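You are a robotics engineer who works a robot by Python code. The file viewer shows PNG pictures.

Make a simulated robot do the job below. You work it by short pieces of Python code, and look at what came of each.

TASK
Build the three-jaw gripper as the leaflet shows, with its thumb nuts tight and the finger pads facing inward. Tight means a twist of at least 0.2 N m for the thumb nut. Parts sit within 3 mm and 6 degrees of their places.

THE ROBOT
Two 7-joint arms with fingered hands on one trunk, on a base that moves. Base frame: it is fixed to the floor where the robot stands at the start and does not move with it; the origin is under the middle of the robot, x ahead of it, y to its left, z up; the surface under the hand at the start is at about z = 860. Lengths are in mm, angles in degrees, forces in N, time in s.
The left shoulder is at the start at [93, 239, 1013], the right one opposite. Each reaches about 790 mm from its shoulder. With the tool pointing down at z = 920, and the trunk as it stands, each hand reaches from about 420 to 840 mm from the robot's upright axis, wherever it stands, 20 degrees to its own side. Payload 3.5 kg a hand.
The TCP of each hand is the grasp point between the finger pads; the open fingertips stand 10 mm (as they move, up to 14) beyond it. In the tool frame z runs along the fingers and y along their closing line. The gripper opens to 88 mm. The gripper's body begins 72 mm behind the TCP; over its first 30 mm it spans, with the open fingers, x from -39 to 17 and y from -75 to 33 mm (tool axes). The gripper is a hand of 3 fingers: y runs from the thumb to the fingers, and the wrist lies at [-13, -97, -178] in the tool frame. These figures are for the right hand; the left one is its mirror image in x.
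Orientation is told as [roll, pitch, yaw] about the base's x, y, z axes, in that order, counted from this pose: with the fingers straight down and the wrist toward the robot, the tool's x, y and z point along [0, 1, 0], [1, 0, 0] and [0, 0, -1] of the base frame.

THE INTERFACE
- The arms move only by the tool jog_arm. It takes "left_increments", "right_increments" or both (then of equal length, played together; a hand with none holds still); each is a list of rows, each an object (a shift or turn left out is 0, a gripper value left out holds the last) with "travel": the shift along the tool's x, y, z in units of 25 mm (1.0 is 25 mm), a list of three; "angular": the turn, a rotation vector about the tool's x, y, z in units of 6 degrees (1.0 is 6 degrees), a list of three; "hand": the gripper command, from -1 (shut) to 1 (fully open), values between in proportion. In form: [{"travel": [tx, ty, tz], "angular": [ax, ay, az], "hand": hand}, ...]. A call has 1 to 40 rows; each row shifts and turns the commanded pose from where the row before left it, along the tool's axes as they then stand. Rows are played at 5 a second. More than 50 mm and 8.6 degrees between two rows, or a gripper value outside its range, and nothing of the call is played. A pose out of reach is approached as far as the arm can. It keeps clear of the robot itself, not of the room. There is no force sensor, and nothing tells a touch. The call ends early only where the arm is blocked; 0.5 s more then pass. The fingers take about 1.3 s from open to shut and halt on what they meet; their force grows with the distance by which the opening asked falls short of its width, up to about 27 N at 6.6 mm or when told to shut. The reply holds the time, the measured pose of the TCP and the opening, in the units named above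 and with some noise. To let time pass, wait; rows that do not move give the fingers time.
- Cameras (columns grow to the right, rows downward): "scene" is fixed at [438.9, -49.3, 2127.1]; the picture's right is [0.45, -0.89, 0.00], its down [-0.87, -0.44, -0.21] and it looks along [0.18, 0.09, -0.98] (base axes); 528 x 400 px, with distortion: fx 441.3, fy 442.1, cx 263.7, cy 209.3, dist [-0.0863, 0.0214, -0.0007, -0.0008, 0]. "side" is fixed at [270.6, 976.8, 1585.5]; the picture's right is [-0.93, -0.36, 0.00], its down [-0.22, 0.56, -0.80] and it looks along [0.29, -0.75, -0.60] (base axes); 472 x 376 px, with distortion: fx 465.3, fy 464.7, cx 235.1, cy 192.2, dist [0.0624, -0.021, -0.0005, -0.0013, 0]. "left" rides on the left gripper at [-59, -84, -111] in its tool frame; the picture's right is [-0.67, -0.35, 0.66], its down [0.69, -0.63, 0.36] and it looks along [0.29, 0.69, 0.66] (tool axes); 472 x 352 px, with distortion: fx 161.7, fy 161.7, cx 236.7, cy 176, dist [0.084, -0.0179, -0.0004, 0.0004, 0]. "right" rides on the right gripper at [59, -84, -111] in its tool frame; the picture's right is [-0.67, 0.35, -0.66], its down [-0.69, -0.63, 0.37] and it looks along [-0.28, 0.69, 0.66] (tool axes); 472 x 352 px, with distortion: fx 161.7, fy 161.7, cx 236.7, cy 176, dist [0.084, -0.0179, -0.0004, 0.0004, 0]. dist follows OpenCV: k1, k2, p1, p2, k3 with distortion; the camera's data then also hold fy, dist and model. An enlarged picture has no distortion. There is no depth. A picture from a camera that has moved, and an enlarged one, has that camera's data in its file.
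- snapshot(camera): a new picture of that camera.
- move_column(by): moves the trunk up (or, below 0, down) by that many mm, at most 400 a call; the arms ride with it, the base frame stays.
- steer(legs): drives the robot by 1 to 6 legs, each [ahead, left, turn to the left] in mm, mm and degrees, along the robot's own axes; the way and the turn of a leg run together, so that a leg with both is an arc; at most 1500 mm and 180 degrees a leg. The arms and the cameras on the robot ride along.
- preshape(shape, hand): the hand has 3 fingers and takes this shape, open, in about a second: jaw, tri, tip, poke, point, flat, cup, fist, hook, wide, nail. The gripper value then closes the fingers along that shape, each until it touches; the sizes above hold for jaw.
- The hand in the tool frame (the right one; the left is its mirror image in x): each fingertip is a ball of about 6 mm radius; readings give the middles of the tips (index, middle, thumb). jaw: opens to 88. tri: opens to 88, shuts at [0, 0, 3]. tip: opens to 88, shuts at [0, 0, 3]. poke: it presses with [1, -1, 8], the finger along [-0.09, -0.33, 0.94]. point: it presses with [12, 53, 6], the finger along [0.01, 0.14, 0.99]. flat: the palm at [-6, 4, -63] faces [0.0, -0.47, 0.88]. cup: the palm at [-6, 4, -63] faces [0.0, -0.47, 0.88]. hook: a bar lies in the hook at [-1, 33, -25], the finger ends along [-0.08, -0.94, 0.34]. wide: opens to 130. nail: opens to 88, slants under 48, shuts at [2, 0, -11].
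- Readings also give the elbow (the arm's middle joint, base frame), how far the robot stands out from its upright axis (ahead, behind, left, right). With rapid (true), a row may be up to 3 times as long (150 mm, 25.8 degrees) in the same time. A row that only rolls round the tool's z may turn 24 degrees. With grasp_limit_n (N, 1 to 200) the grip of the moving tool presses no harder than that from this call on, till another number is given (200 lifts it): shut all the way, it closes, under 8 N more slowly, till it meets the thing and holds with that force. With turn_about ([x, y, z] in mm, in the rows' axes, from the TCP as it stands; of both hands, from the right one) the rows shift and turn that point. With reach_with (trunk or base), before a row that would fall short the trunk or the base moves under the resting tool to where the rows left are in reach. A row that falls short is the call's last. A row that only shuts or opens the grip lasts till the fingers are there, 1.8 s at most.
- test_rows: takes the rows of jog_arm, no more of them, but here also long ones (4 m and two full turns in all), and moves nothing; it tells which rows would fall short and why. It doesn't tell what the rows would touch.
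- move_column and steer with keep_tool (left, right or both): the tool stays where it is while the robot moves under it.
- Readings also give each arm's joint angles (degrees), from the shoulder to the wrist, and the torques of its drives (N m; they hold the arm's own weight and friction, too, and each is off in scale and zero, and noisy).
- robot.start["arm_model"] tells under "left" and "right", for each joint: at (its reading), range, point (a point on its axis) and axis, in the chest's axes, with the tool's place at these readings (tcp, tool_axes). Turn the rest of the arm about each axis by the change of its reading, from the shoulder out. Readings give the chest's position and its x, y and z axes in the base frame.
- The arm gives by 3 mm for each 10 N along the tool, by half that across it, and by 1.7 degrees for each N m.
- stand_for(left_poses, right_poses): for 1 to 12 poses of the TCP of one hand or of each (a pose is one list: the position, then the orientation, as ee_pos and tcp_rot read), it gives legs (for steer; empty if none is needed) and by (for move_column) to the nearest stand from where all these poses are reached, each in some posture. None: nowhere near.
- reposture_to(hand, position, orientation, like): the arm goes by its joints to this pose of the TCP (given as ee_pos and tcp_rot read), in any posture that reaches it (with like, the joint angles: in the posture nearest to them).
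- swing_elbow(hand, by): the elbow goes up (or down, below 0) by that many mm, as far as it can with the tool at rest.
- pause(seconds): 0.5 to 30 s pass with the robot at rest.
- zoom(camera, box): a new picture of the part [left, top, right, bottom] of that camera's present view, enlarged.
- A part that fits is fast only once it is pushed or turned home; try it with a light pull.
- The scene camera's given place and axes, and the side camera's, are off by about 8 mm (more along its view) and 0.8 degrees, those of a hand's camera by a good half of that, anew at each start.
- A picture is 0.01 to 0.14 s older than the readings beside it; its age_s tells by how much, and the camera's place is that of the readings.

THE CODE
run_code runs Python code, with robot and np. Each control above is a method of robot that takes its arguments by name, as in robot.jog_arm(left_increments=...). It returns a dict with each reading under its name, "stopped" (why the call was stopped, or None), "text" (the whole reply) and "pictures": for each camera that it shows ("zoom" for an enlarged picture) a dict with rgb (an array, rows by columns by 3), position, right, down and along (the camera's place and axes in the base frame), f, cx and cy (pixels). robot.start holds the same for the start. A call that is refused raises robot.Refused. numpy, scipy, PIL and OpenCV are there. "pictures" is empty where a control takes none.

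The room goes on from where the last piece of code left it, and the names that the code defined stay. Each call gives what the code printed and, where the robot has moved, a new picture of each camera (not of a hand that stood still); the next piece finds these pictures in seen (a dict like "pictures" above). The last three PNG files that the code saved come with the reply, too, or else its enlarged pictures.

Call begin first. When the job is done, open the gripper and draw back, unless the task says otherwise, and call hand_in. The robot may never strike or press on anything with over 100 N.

Request:
begin()

```text
The code runs in /workdir/runs/start0.
time_s: 0.0
left_ee_pos: [324.0, 385.3, 1138.8]
left_tcp_rot: [0.0, 0.1, 0.0]
left_finger_gap: 87.6
left_shape: jaw
left_fingertips: [[-4.2, 49.3, 2.7], [8.7, 50.4, 3.7], [0.1, -49.5, 0.9]]
left_joint angles: [-32.9, 98.9, 113.9, 114.2, 164.4, -140.3, 89.7]
left_joint torques: [1.58, 6.09, 2.49, -1.9, -0.23, -0.06, -0.01]
left_elbow: [98.6, 529.5, 1096.3]
right_ee_pos: [405.0, 15.6, 1212.2]
right_tcp_rot: [0.0, 0.1, 0.0]
right_finger_gap: 87.4
right_shape: jaw
right_fingertips: [[4.6, 48.8, 1.9], [-9.5, 49.7, 2.7], [0.2, -50.6, 2.2]]
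right_joint angles: [167.9, 47.3, -85.3, 89.2, -106.9, 119.1, -142.8]
right_joint torques: [7.02, 3.05, 2.83, -4.04, -0.29, -0.18, 0.07]
right_elbow: [261.7, -270.1, 1304.6]
trunk travel left (down, up): [-107.0, 347.0]
robot x, y, heading: [0.3, -1.6, 0.0]
stands out: [469.0, 240.0, 600.0, 324.0]
chest position: [66.7, 1.9, 1016.8]
chest axes: [[0.9494, -0.0005, -0.314], [0.0, 1.0, -0.0015], [0.314, 0.0014, 0.9494]]
at 0 s; pictures: scene, right, left, side
```

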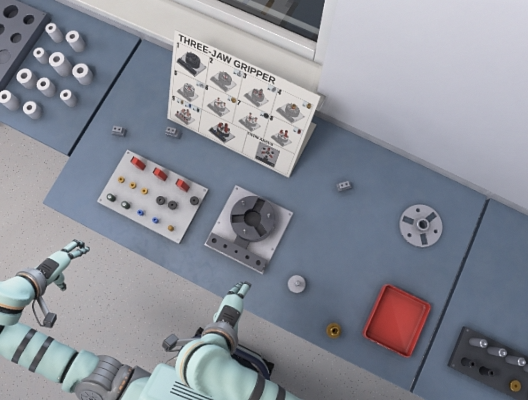

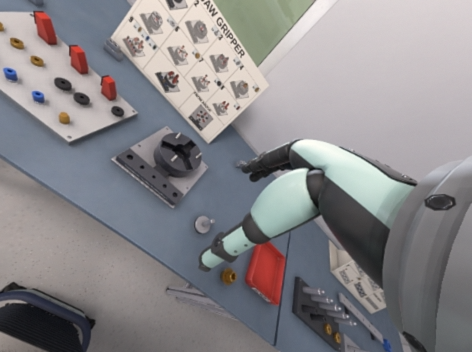

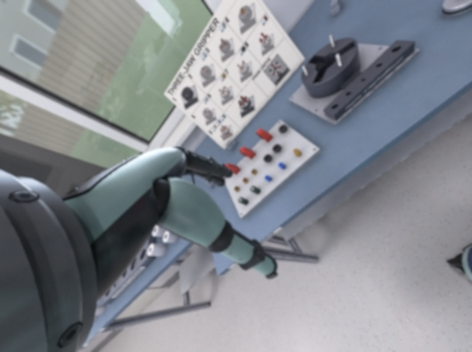

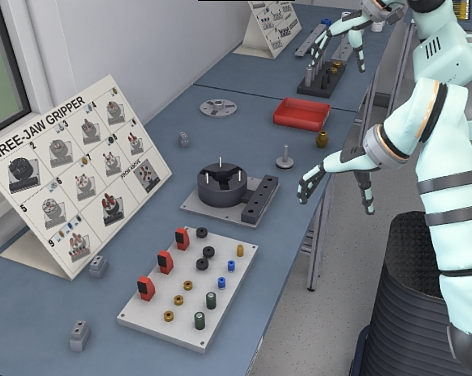

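```python
import numpy as np, cv2
from PIL import Image
print(robot.start.keys())
for k,v in robot.start['pictures'].items():
    print(k,{a:(b if a!='rgb' else b.shape) for a,b in v.items()})
print(robot.start['arm_model'])
z=robot.zoom(camera='scene',box=[160,25,325,180])
print({a:(b if a!='rgb' else b.shape) for a,b in z['pictures']['zoom'].items()})
z=robot.zoom(camera='side',box=[0,70,180,280])
```

```text
dict_keys(['stopped', 'text', 'time_s', 'left_ee_pos', 'left_tcp_rot', 'left_finger_gap', 'left_shape', 'left_fingertips', 'left_joint angles', 'left_joint torques', 'left_elbow', 'right_ee_pos', 'right_tcp_rot', 'right_finger_gap', 'right_shape', 'right_fingertips', 'right_joint angles', 'right_joint torques', 'right_elbow', 'trunk travel left (down, up)', 'robot x, y, heading', 'stands out', 'chest position', 'chest axes', 'pictures', 'arm_model'])
scene {'position': array([ 438.9,  -49.3, 2127.1]), 'right': array([ 0.4497, -0.8932,  0.    ]), 'down': array([-0.874 , -0.4401, -0.2059]), 'along': array([ 0.1839,  0.0926, -0.9786]), 'f': 441.3, 'cx': 263.7, 'cy': 209.3, 'fy': 442.1, 'dist': array([-0.0863,  0.0214, -0.0007, -0.0008,  0.    ]), 'model': 'radial', 'age_s': 0.099, 'rgb': (400, 528, 3)}
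right {'position': array([ 320.8,   75.7, 1323. ]), 'right': array([ 0.3511, -0.6692,  0.655 ]), 'down': array([-0.6297, -0.6864, -0.3637]), 'along': array([ 0.693 , -0.2847, -0.6624]), 'f': 161.7, 'cx': 236.7, 'cy': 176.0, 'fy': 161.7, 'dist': array([ 0.084 , -0.0179, -0.0004,  0.0004,  0.    ]), 'model': 'radial', 'age_s': 0.021, 'rgb': (352, 472, 3)}
left {'position': array([ 238.4,  327.1, 1248.3]), 'right': array([-0.3474, -0.6698, -0.6563]), 'down': array([-0.6297,  0.6852, -0.366 ]), 'along': array([ 0.6948,  0.2861, -0.6598]), 'f': 161.7, 'cx': 236.7, 'cy': 176.0, 'fy': 161.7, 'dist': array([ 0.084 , -0.0179, -0.0004,  0.0004,  0.    ]), 'model': 'radial', 'age_s': 0.043, 'rgb': (352, 472, 3)}
side {'position': array([ 270.6,  976.8, 1585.5]), 'right': array([-0.9329, -0.3602,  0.    ]), 'down': array([-0.216 ,  0.5595, -0.8002]), 'along': array([ 0.2882, -0.7465, -0.5998]), 'f': 465.3, 'cx': 235.1, 'cy': 192.2, 'fy': 464.7, 'dist': array([ 0.0624, -0.021 , -0.0005, -0.0013,  0.    ]), 'model': 'radial', 'age_s': 0.048, 'rgb': (376, 472, 3)}
{'left': {'at': [-32.88, 98.87, 113.89, 114.16, 164.39, -140.25, 89.72], 'range': [[-66.0, 170.0], [-23.0, 147.0], [-147.0, 147.0], [2.0, 144.0], [-164.0, 164.0], [-164.0, 164.0], [-172.0, 172.0]], 'point': [[36.6, 171.5, 0.7], [25.7, 237.9, 3.8], [18.6, 326.6, 19.9], [6.1, 528.6, 85.4], [21.1, 502.0, 176.4], [53.7, 394.8, 335.2], [99.0, 394.9, 304.0]], 'axis': [[0.0013, -0.9549, -0.2969], [0.8413, 0.1615, -0.5159], [0.0795, -0.9809, -0.1775], [0.9858, 0.1038, -0.1323], [-0.1678, 0.5515, -0.8171], [-0.9033, -0.0036, -0.4291], [-0.8233, -0.0013, 0.5676]], 'slides': [False, False, False, False, False, False, False], 'tcp': [201.8, 382.4, 197.1], 'tool_axes': [[-0.0003, 1.0, 0.002], [0.9488, -0.0004, 0.316], [0.316, 0.002, -0.9488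]]}, 'right': {'at': [167.93, 47.27, -85.29, 89.18, -106.91, 119.14, -142.84], 'range': [[-66.0, 170.0], [-23.0, 147.0], [-147.0, 147.0], [2.0, 144.0], [-164.0, 164.0], [-164.0, 164.0], [-172.0, 172.0]], 'point': [[36.8, -174.5, 0.2], [40.8, -230.3, 37.8], [56.9, -251.1, 124.2], [95.2, -271.5, 332.5], [102.7, -189.8, 382.3], [107.6, -1.3, 429.6], [152.9, -1.2, 398.4]], 'axis': [[-0.0004, -0.9558, 0.2942], [0.9785, -0.0611, -0.197], [0.1782, -0.23, 0.9567], [-0.9837, -0.0189, 0.1787], [0.0256, 0.9696, 0.2433], [0.1131, 0.6919, -0.7131], [0.8227, 0.0025, -0.5685]], 'slides': [False, False, False, False, False, False, False], 'tcp': [255.5, 11.9, 291.4], 'tool_axes': [[-0.0015, 1.0, 0.0021], [0.9491, 0.0008, 0.3149], [0.3149, 0.0025, -0.9491]]}}
{'position': array([ 438.9,  -49.3, 2127.1]), 'right': array([ 0.4497, -0.8932,  0.    ]), 'down': array([-0.874 , -0.4401, -0.2059]), 'along': array([ 0.1839,  0.0926, -0.9786]), 'f': 1114.8, 'cx': 318.5, 'cy': 473.1, 'age_s': 0.099, 'rgb': (399, 528, 3)}
at 0 s; pictures: 002_zoom.png, 003_zoom.png
```

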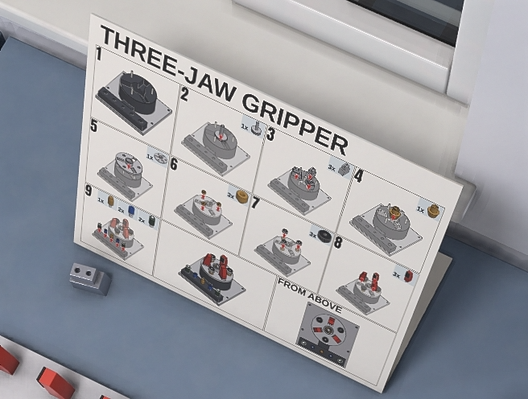

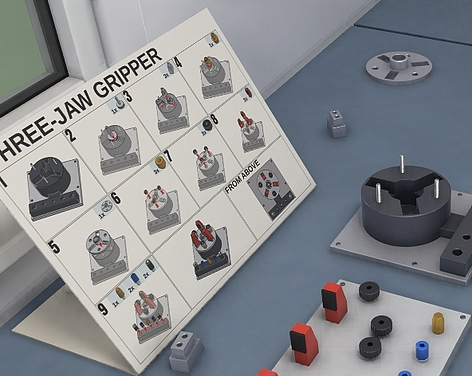

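```python
import os
print(os.getcwd())
def zoom(cam,box):
    return robot.zoom(camera=cam,box=[float(b) for b in box])['pictures']['zoom']
def zc(cam,cx,cy,w):
    W,H={'scene':(528,400),'side':(472,376),'left':(472,352),'right':(472,352)}[cam]
    h=w*H/W
    return zoom(cam,[cx-w/2,cy-h/2,cx+w/2,cy+h/2])
def save(img,name,scale=1):
    if isinstance(img,dict): img=img['rgb']
    im=Image.fromarray(np.asarray(img).astype(np.uint8))
    if scale!=1: im=im.resize((int(im.width*scale),int(im.height*scale)),Image.BICUBIC)
    im.save(name)
a=zc('scene',205,75,88); b=zc('scene',275,105,88); c=zc('scene',205,115,88); d=zc('scene',265,140,88)
save(a,'a.png',2.5);save(b,'b.png',2.5);save(c,'c.png',2.5);save(d,'d.png',2.5)
```

```text
/workdir/runs/start0
at 0 s; pictures: b.png, c.png, d.png
```

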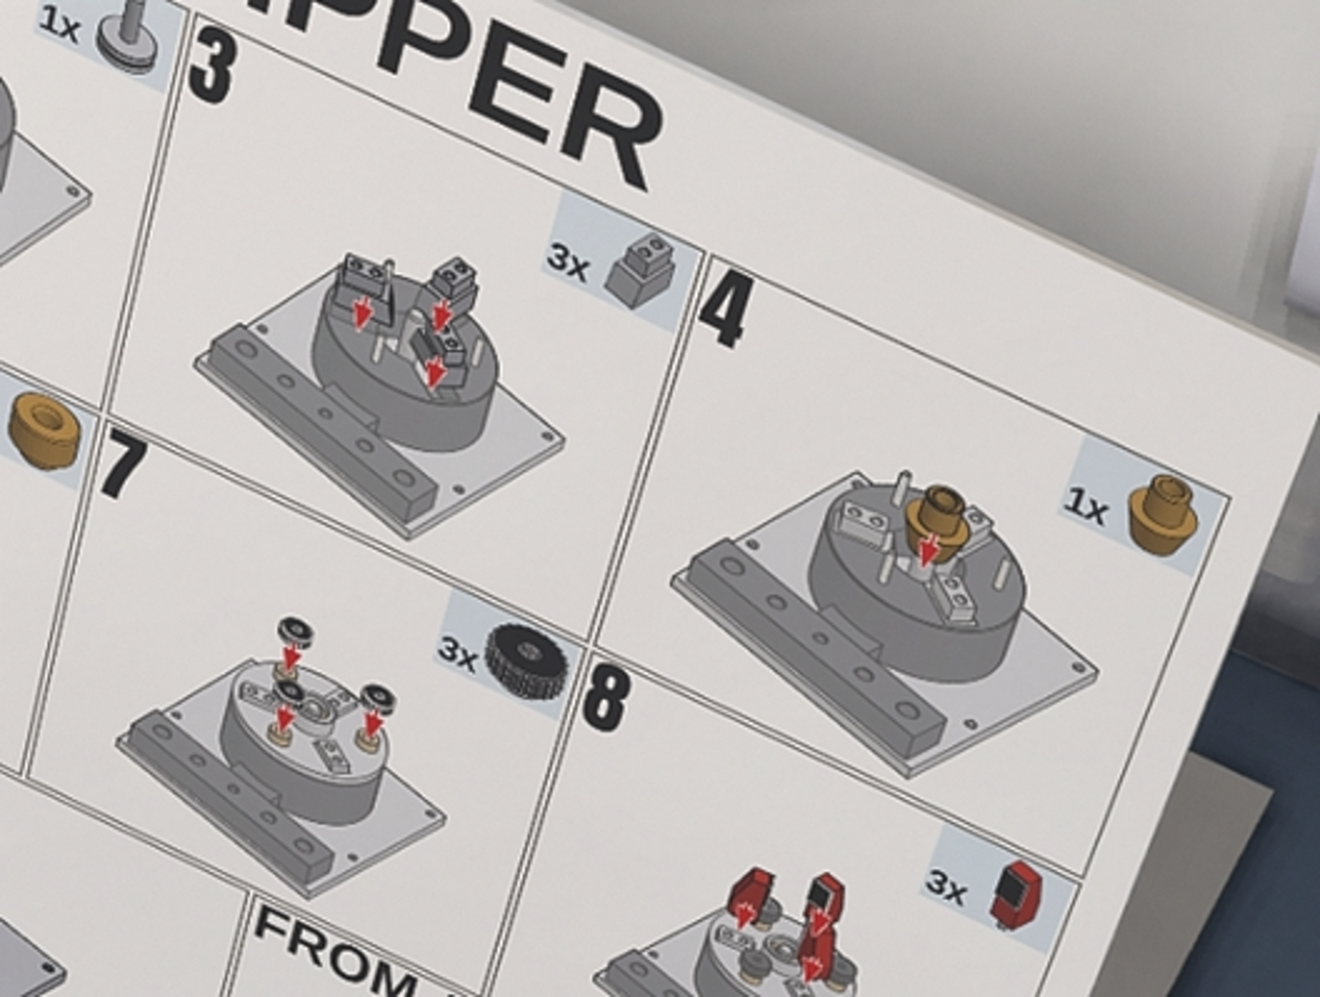

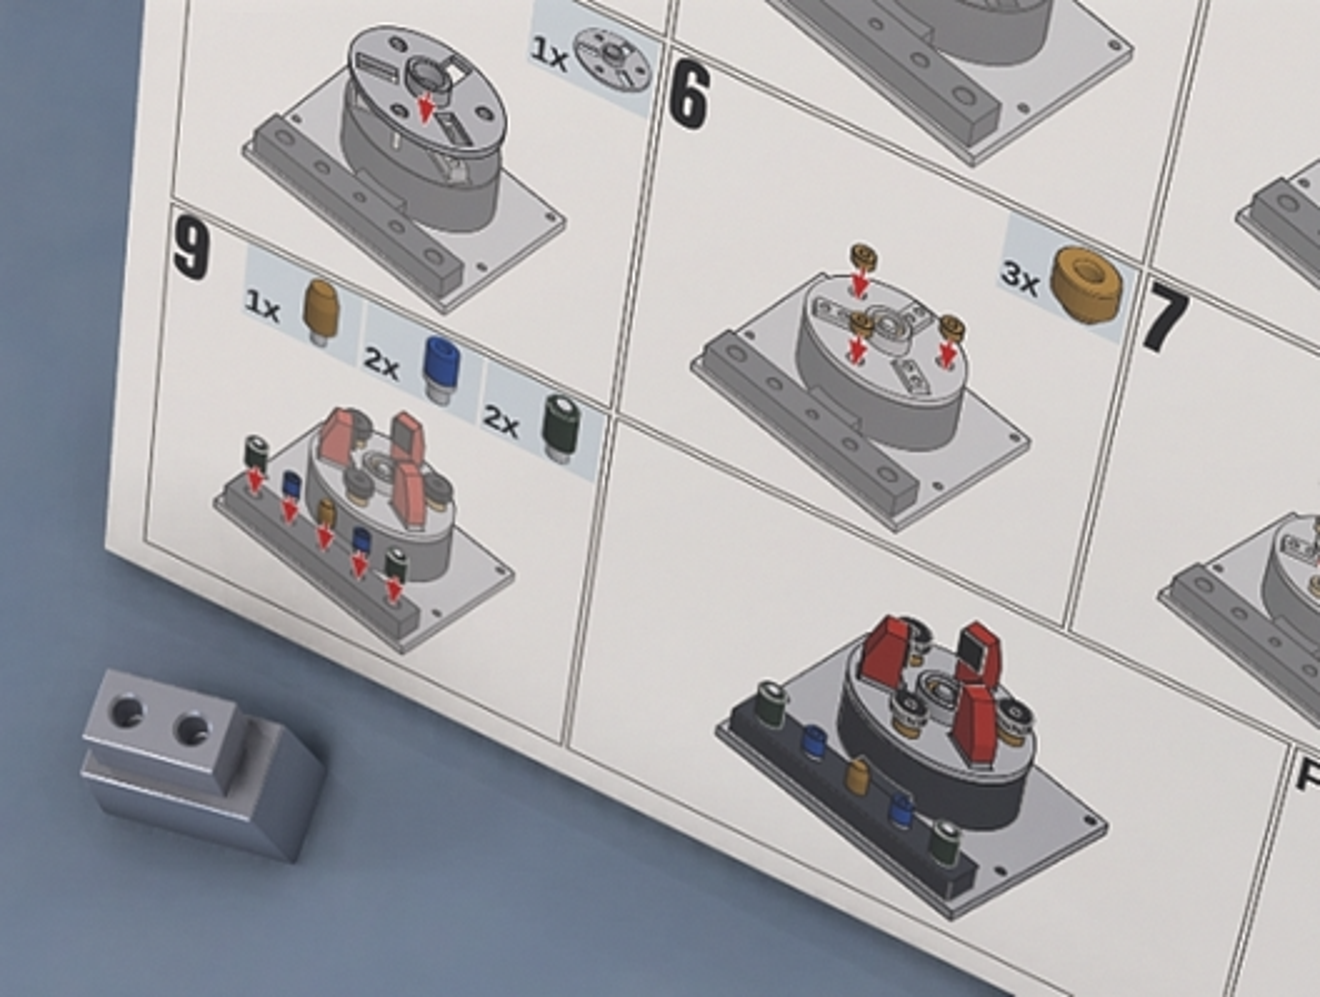

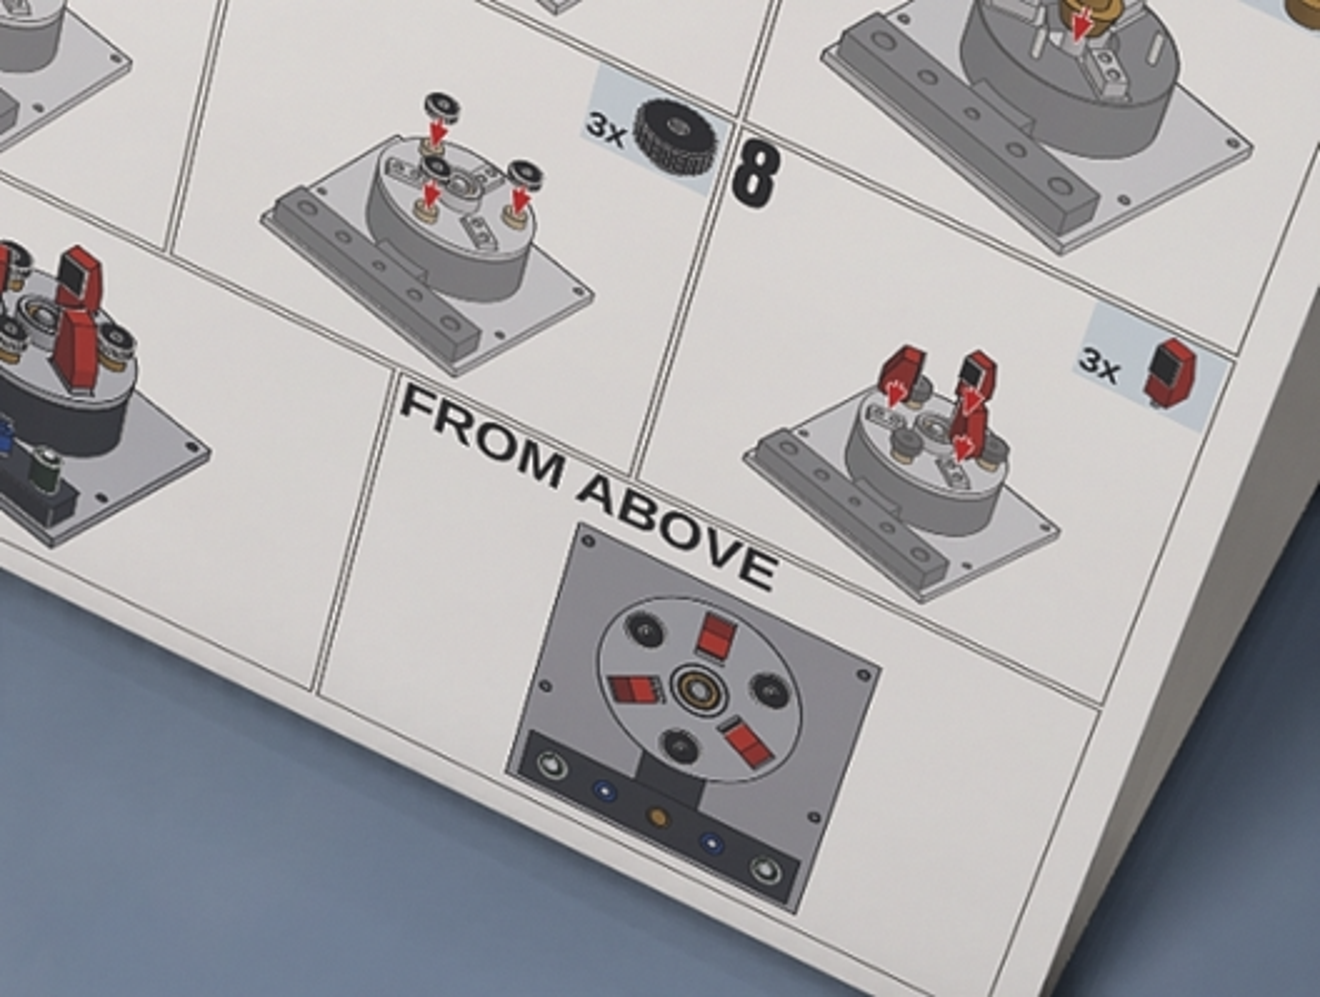

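View /workdir/runs/start0/a.png

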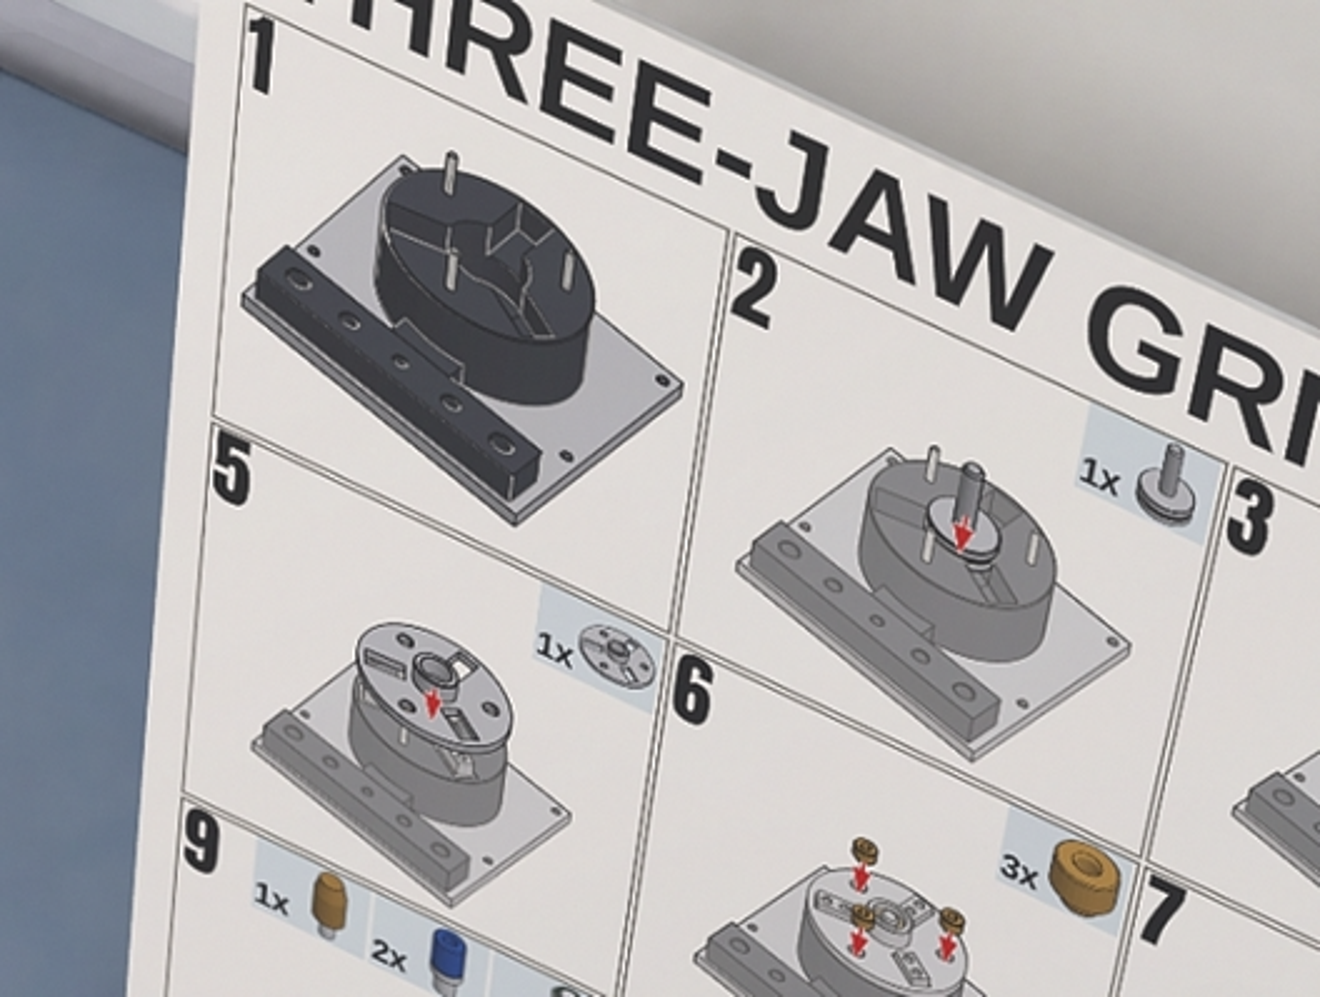

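```python
Z0={}
Z0['body_sc']=zc('scene',250,228,120); Z0['tray_sc']=zc('scene',153,197,130)
Z0['body_sd']=zc('side',231,192,110); Z0['tray_sd']=zc('side',188,287,160)
save(Z0['body_sc'],'a.png',2.5);save(Z0['tray_sc'],'b.png',2.5);save(Z0['body_sd'],'c.png',2.5);save(Z0['tray_sd'],'d.png',2.5)
```

```text
at 0 s; pictures: b.png, c.png, d.png
```

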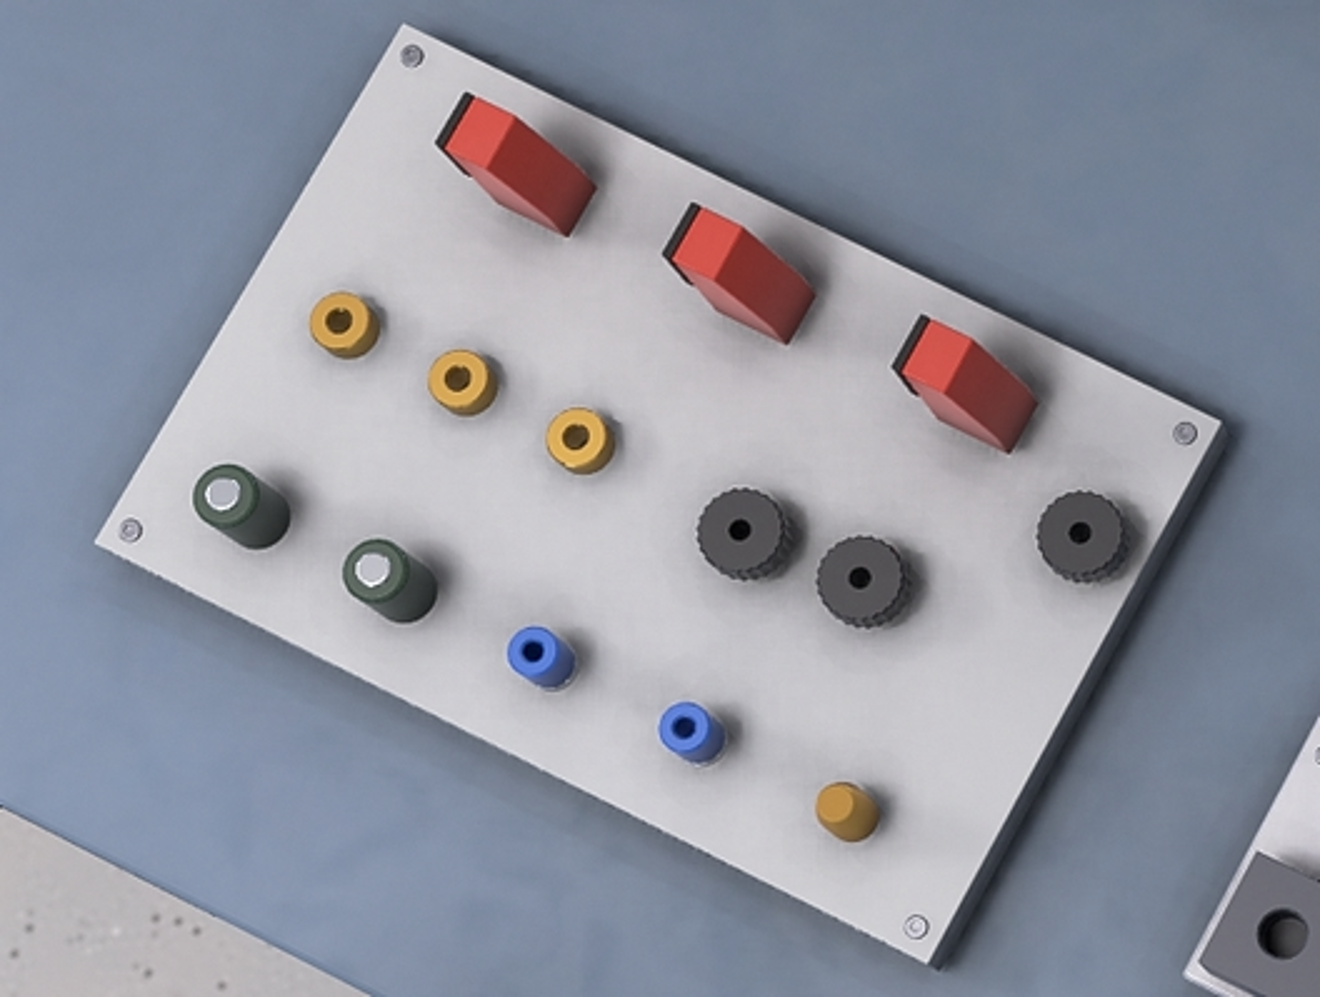

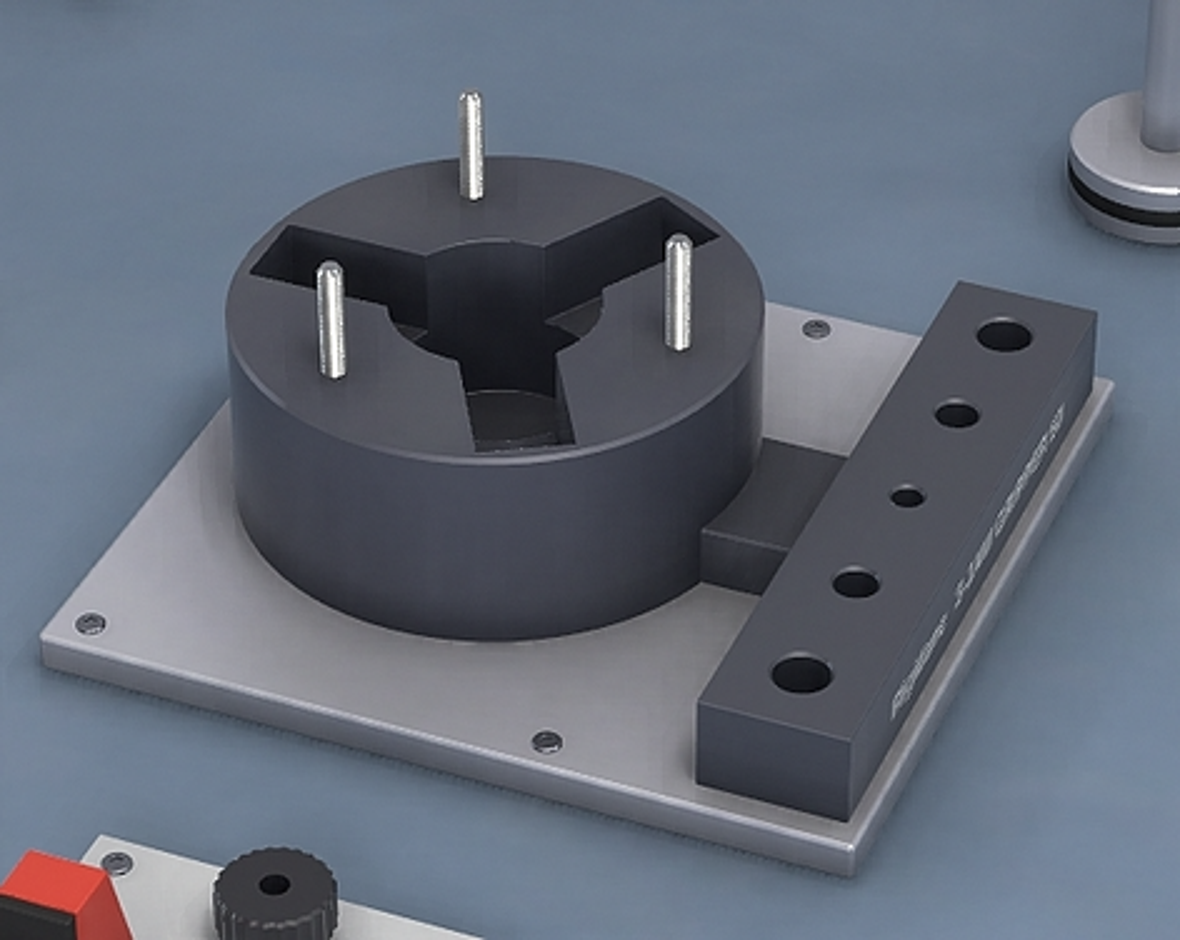

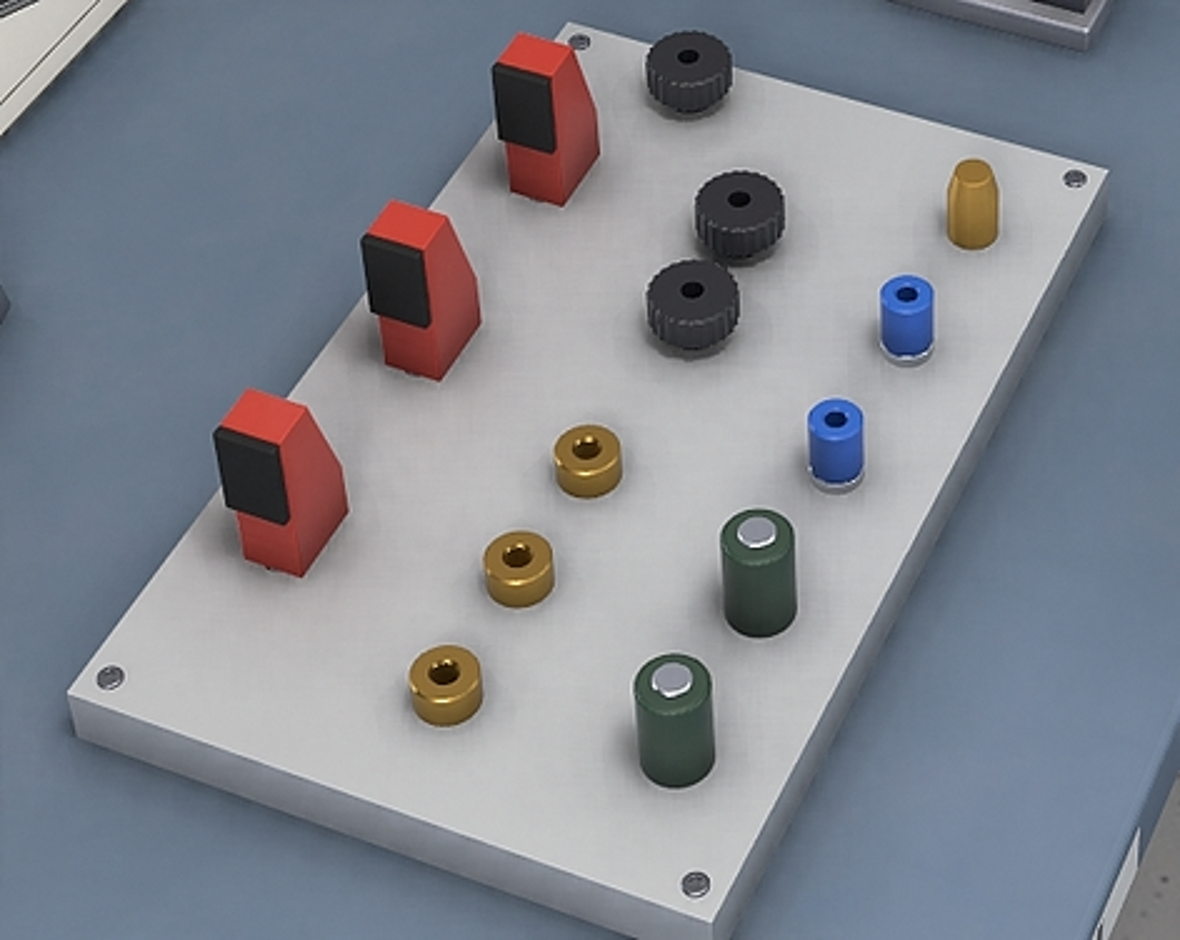

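View /workdir/runs/start0/a.png

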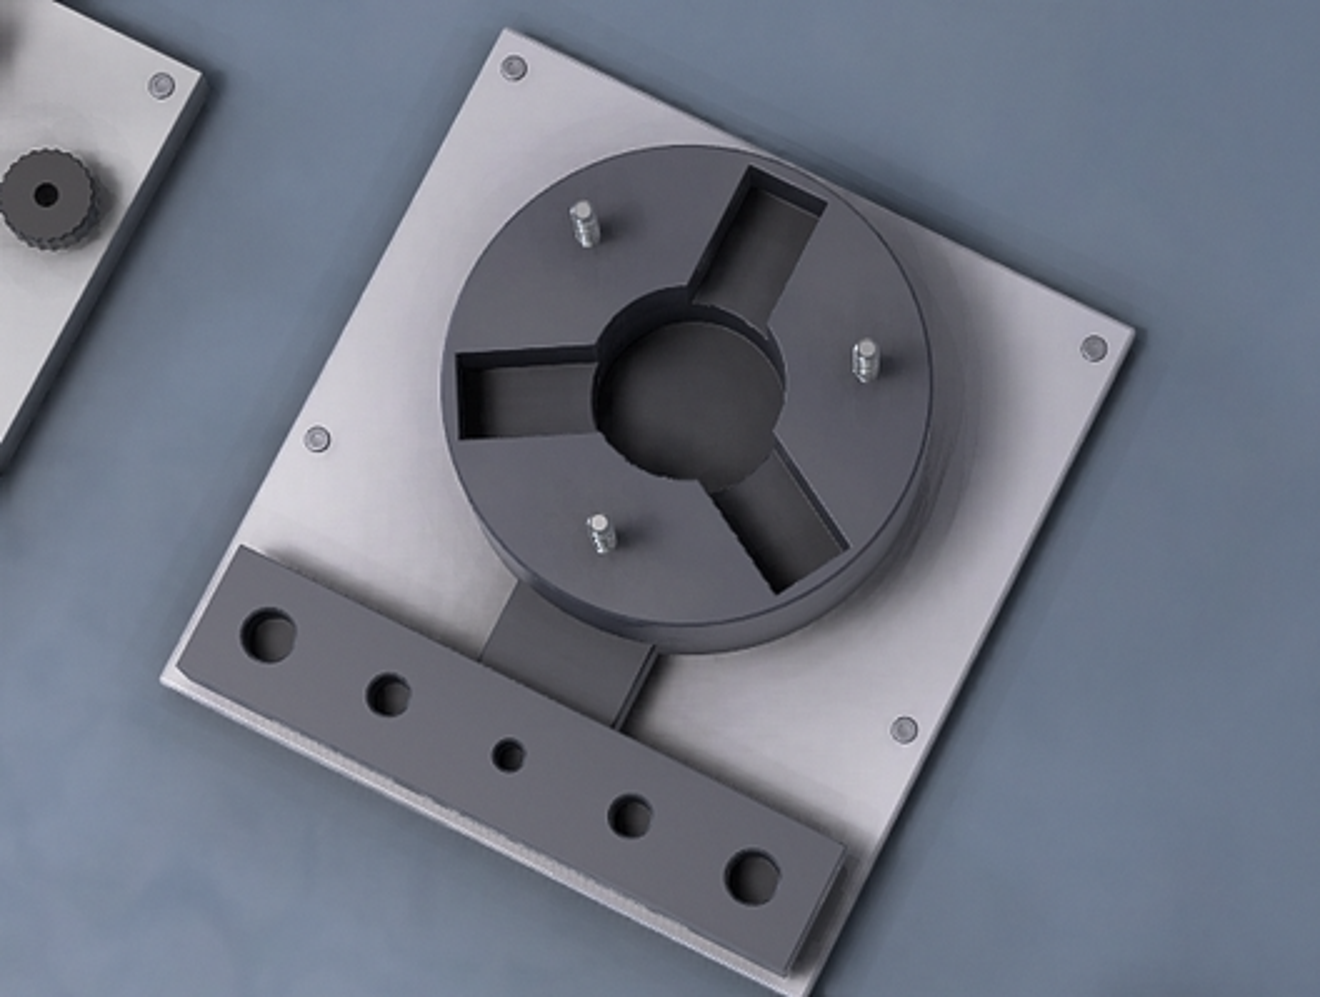

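```python
Z0['pc_sc']=zc('scene',315,305,88); Z0['cov_sc']=zc('scene',420,225,88); Z0['j12_sc']=zc('scene',145,131,88); Z0['j3_sc']=zc('scene',344,186,88)
Z0['pc_sd']=zc('side',303,148,79); Z0['cov_sd']=zc('side',205,120,79); Z0['j1_sd']=zc('side',80,335,79); Z0['j2_sd']=zc('side',98,266,79)
def mosaic(L,name,ncol=2,scale=1.5):
    ims=[cv2.resize(x['rgb'] if isinstance(x,dict) else x,None,fx=scale,fy=scale,interpolation=cv2.INTER_CUBIC) for x in L]
    h=max(i.shape[0] for i in ims); w=max(i.shape[1] for i in ims)
    nr=(len(ims)+ncol-1)//ncol
    M=np.zeros((nr*h,ncol*w,3),np.uint8)
    for k,i in enumerate(ims):
        M[(k//ncol)*h:(k//ncol)*h+i.shape[0],(k%ncol)*w:(k%ncol)*w+i.shape[1]]=i
    Image.fromarray(M).save(name)
    return h,w
print(mosaic([Z0[k] for k in ['pc_sc','cov_sc','j12_sc','j3_sc']],'a.png'))
print(mosaic([Z0[k] for k in ['pc_sd','cov_sd','j1_sd','j2_sd']],'b.png'))
```

```text
(598, 792)
(564, 708)
at 0 s; pictures: a.png, b.png
```

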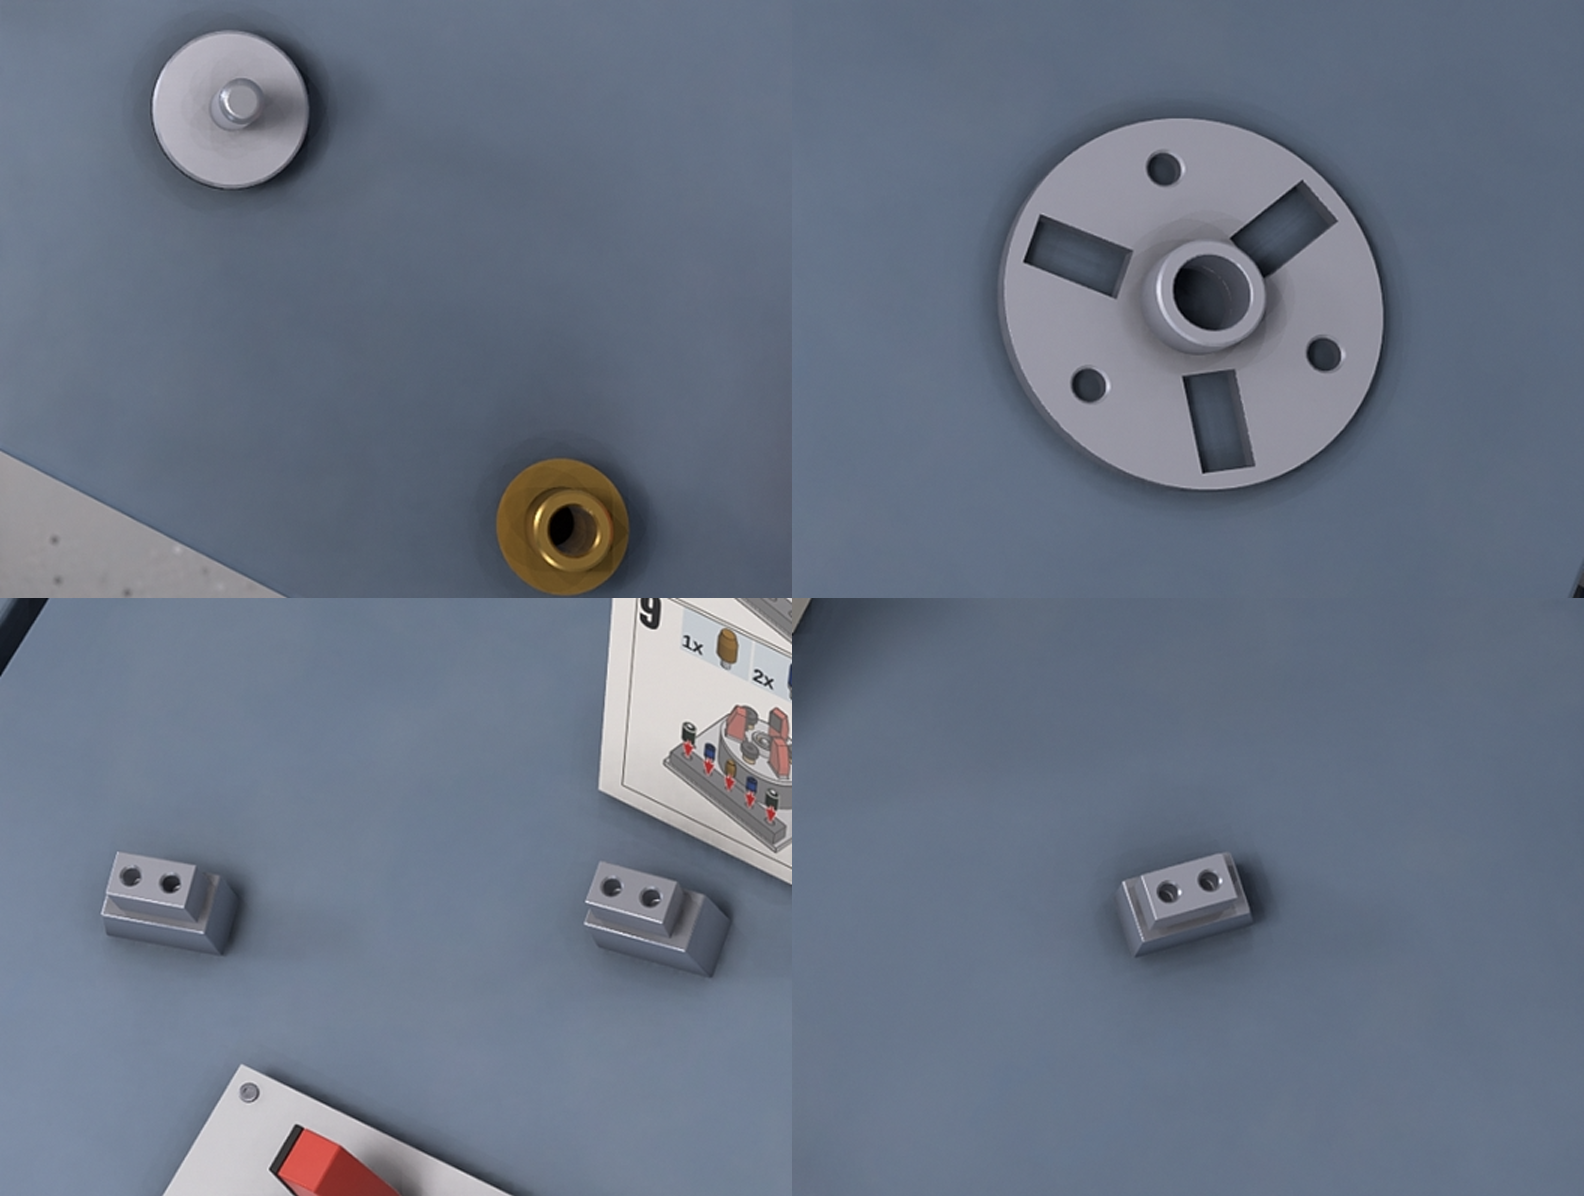

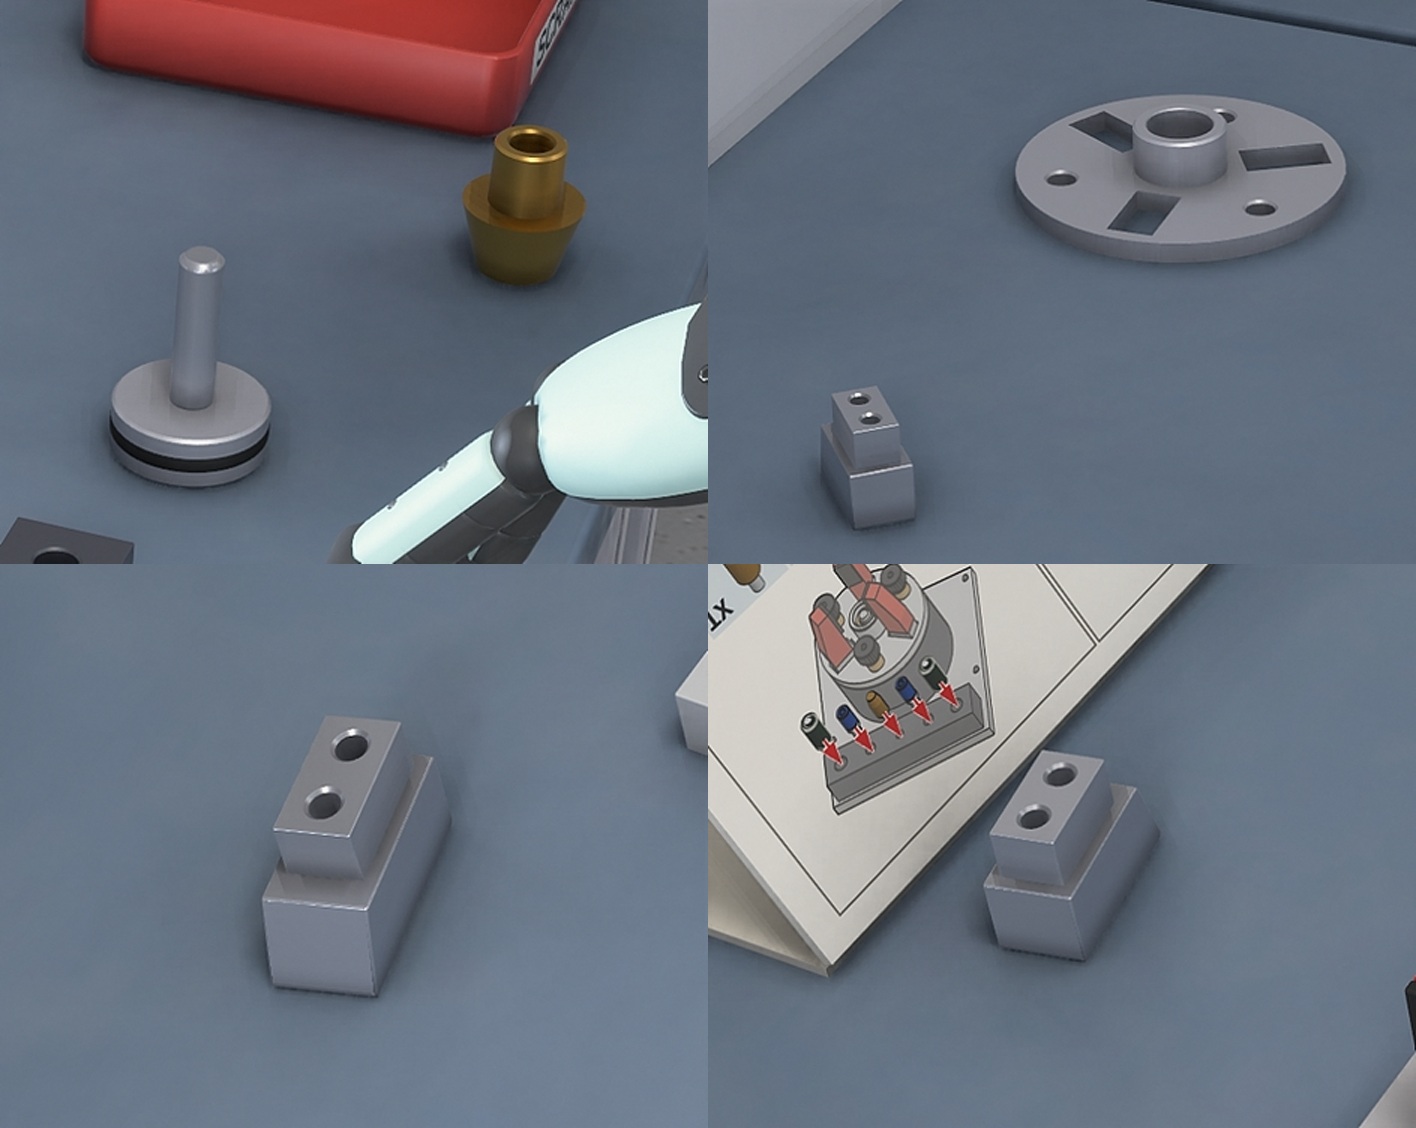

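```python
lib=r'''
import numpy as np, cv2, pickle
from PIL import Image, ImageDraw
from scipy.spatial.transform import Rotation as Rot
from scipy.optimize import least_squares
np.set_printoptions(precision=2,suppress=True,linewidth=160)
R0=np.array([[0,1,0],[1,0,0],[0,0,-1.]]).T
def rpy2R(r): return Rot.from_euler('xyz',r,degrees=True).as_matrix()@R0
def R2rpy(R): return Rot.from_matrix(R@R0.T).as_euler('xyz',degrees=True)
def orth(M):
    u,s,vt=np.linalg.svd(M); return u@vt
def camRt(p):
    return orth(np.array([p['right'],p['down'],p['along']]).T), np.array(p['position'],float)
def Kof(p): return np.array([[p['f'],0,p['cx']],[0,p.get('fy',p['f']),p['cy']],[0,0,1.]])
def norm_xy(p,uv):
    uv=np.array(uv,float).reshape(-1,2)
    if 'dist' in p:
        return cv2.undistortPointsIter(uv.reshape(-1,1,2),Kof(p),np.array(p['dist'],float),None,None,(3,50,1e-9)).reshape(-1,2)
    return (uv-[p['cx'],p['cy']])/[p['f'],p.get('fy',p['f'])]
def ray0(p,uv):
    R,t=camRt(p); n=norm_xy(p,uv)[0]; d=R@np.array([n[0],n[1],1]); return t,d/np.linalg.norm(d)
def tri_rays(rays):
    A=np.zeros((3,3));b=np.zeros(3)
    for o,d in rays:
        M=np.eye(3)-np.outer(d,d);A+=M;b+=M@o
    X=np.linalg.solve(A,b)
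    return X,[round(float(np.linalg.norm(np.cross(X-o,d))),2) for o,d in rays]
def onz(ray,z):
    o,d=ray; return o+d*(z-o[2])/d[2]
def unscale(uv,s): return (np.array(uv,float)+0.5)/s-0.5
'''
open('lib0.py','w').write(lib); exec(lib)
for k in Z0: print(k,Z0[k]['f'],Z0[k]['cx'],Z0[k]['cy'],Z0[k]['rgb'].shape)
pairs={
'stud_FL':(('body_sc',(583,209)),('body_sd',(330,265))),
'stud_FR':(('body_sc',(867,347)),('body_sd',(470,93))),
'stud_N':(('body_sc',(599,522)),('body_sd',(678,238))),
'h1':(('body_sc',(268,634)),('body_sd',(802,674))),
'h3':(('body_sc',(508,755)),('body_sd',(907,495))),
'h5':(('body_sc',(752,877)),('body_sd',(1004,334))),
'scr_FL':(('body_sc',(513,68)),('body_sd',(90,622))),
'scr_NL':(('body_sc',(317,438)),('body_sd',(547,741))),
'scr_NR':(('body_sc',(903,729)),('body_sd',(817,328))),
'slotF_R':(('body_sc',(828,203)),('body_sd',(290,226))),
'tr_FL':(('tray_sc',(411,55)),('tray_sd',(110,677))),
'tr_FR':(('tray_sc',(1184,432)),('tray_sd',(579,41))),
'tr_NL':(('tray_sc',(130,529)),('tray_sd',(695,884))),
'tr_NR':(('tray_sc',(915,927)),('tray_sd',(1074,178))),
'nut1':(('tray_sc',(739,530)),('tray_sd',(692,290))),
'bush1':(('tray_sc',(339,320)),('tray_sd',(444,670))),
'green1':(('tray_sc',(222,494)),('tray_sd',(672,678))),
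'blue1':(('tray_sc',(532,651)),('tray_sd',(835,419))),
'brass':(('tray_sc',(835,802)),('tray_sd',(972,171))),
}
for k,v in pairs.items():
    print(k,*tri_rays([ray0(Z0[n],unscale(uv,2.5)) for n,uv in v]))
print('piston',*tri_rays([ray0(Z0['pc_sc'],unscale((241,101),1.5)),ray0(Z0['pc_sd'],unscale((202,257),1.5))]))
print('cone',*tri_rays([ray0(Z0['pc_sc'],unscale((574,530),1.5)),ray0(Z0['pc_sd'],unscale((531,143),1.5))]))
print('cover',*tri_rays([ray0(Z0['cov_sc'],unscale((1212-792,291),1.5)),ray0(Z0['cov_sd'],unscale((1179-708,124),1.5))]))
print('j1',*tri_rays([ray0(Z0['j12_sc'],unscale((130,876-598),1.5)),ray0(Z0['j1_sd'],unscale((323,803-564),1.5))]))
print('j2',*tri_rays([ray0(Z0['j12_sc'],unscale((611,886-598),1.5)),ray0(Z0['j2_sd'],unscale((1034-708,817-564),1.5))]))
print('j3',*tri_rays([ray0(Z0['j3_sc'],unscale((1168-792,892-598),1.5)),ray0(Z0['cov_sd'],unscale((870-708,418),1.5))]))
S=robot.start['pictures']['scene']
for uv in [(43,203),(412,390),(487,198),(290,177),(165,135)]: print(uv,onz(ray0(S,uv),860))
```

```text
body_sc 1932.3 324.1 117.3 (399, 528, 3)
tray_sc 1759.9 710.4 249.0 (399, 528, 3)
body_sd 1997.4 253.4 188.9 (376, 472, 3)
tray_sd 1378.8 374.4 -91.5 (376, 472, 3)
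pc_sc 2593.2 -41.1 -366.9 (399, 528, 3)
cov_sc 2550.6 -653.2 106.6 (399, 528, 3)
j12_sc 2578.3 965.4 661.7 (399, 528, 3)
j3_sc 2616.9 -215.5 338.7 (399, 528, 3)
pc_sd 2779.9 -168.9 451.9 (376, 472, 3)
cov_sd 2784.4 415.4 619.3 (376, 472, 3)
j1_sd 2797.9 1155.6 -661.1 (376, 472, 3)
j2_sd 2783.5 1048.6 -251.0 (376, 472, 3)
stud_FL [663.83 126.67 941.61] [8.64, 8.64]
stud_FR [663.7   46.59 940.51] [7.78, 7.78]
stud_N [594.73  86.25 940.69] [8.49, 8.49]
h1 [537.82 156.15 881.74] [9.07, 9.07]
h3 [537.42  85.68 882.27] [8.57, 8.57]
h5 [537.06  14.97 881.88] [7.83, 7.83]
scr_FL [705.87 173.93 860.68] [9.68, 9.68]
scr_NL [592.06 173.31 859.06] [9.38, 9.38]
scr_NR [591.02  -1.75 858.84] [7.58, 7.58]
slotF_R [698.83  75.15 911.38] [8.22, 8.22]
tr_FL [659.26 520.8  868.89] [13.33, 13.33]
tr_FR [658.34 255.52 868.4 ] [10.38, 10.38]
tr_NL [495.94 520.38 864.83] [13.14, 13.14]
tr_NR [494.16 254.61 865.69] [10.46, 10.46]
nut1 [573.09 353.83 882.63] [11.53, 11.53]
bush1 [577.33 493.47 877.03] [13.08, 13.08]
green1 [515.45 488.21 896.04] [12.97, 12.97]
blue1 [515.01 387.7  887.07] [11.78, 11.78]
brass [514.64 286.91 889.94] [10.72, 10.72]
piston [ 532.03 -108.28  917.4 ] [6.61, 6.61]
cone [ 461.29 -257.49  893.55] [4.99, 4.99]
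cover [ 847.32 -365.18  874.51] [3.59, 3.59]
j1 [705.34 588.73 887.82] [14.18, 14.18]
j2 [774.19 438.91 888.02] [12.16, 12.16]
j3 [ 844.95 -101.81  886.74] [6.37, 6.37]
(43, 203) [396.04 671.02 860.  ]
(412, 390) [ 406.17 -525.13  860.  ]
(487, 198) [1011.07 -516.06  860.  ]
(290, 177) [800.06  44.72 860.  ]
(165, 135) [748.34 444.67 860.  ]
at 0 s; pictures: none, as the robot has not moved
```

```python
import time
t0=time.time()
r=robot.snapshot(camera='right'); print(r.keys(), time.time()-t0); print(r['text'])
t0=time.time()
r=robot.zoom(camera='right',box=[200,130,280,190]); print(r.keys(), time.time()-t0)
P=[]
for i in range(8):
    r=robot.pause(seconds=0.5); P.append(list(r['right_ee_pos'])+list(r['right_tcp_rot'])+list(r['left_ee_pos'])+list(r['left_tcp_rot'])+list(r['robot x, y, heading'])+list(r['right_joint torques']))
P=np.array(P); print(P.mean(0)); print(P.std(0)); print(r['time_s'])
for nm,h,poses in [('piston','right',[[532,-108,905,0,0,0]]),('cone','right',[[461,-257,890,0,0,0]]),('cover','right',[[847,-365,875,0,0,0]]),('j3','right',[[845,-100,885,0,0,0]]),('body','right',[[640,86,930,0,0,0]]),('body','left',[[640,86,930,0,0,0]]),('j1','left',[[705,590,885,0,0,0]]),('j2','left',[[774,440,885,0,0,0]])]:
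    r=robot.stand_for(**{h+'_poses':poses}); print(nm,h,r['text'])
```

```text
dict_keys(['stopped', 'text', 'taken', 'pictures']) 0.680429220199585
taken
dict_keys(['stopped', 'text', '5.88 times; it has an f, cx and cy of its own', 'pictures']) 0.48940157890319824
[ 405.2    15.86 1212.29   -0.1     0.2     0.    323.69  385.31 1138.8     0.      0.2     0.      0.3    -1.6     0.      6.76    3.15    2.89   -3.98
   -0.31   -0.15    0.07]
[0.   0.1  0.03 0.   0.   0.   0.03 0.12 0.   0.   0.   0.   0.   0.   0.   0.19 0.15 0.16 0.18 0.03 0.03 0.02]
4.1
piston right legs: []
by: 0.0
cone right legs: []
by: 0.0
cover right legs: [[150.0, 0.0, 0.0]]
by: -100.0
j3 right legs: [[150.0, 0.0, 0.0]]
by: -100.0
body right legs: [[75.0, 0.0, 0.0]]
by: 0.0
body left legs: [[0.0, -75.0, 0.0]]
by: 0.0
j1 left legs: [[150.0, 75.0, 0.0]]
by: 0.0
j2 left legs: [[150.0, 75.0, 0.0]]
by: 0.0
at 4 s; pictures: scene, side, 021_zoom.png
```

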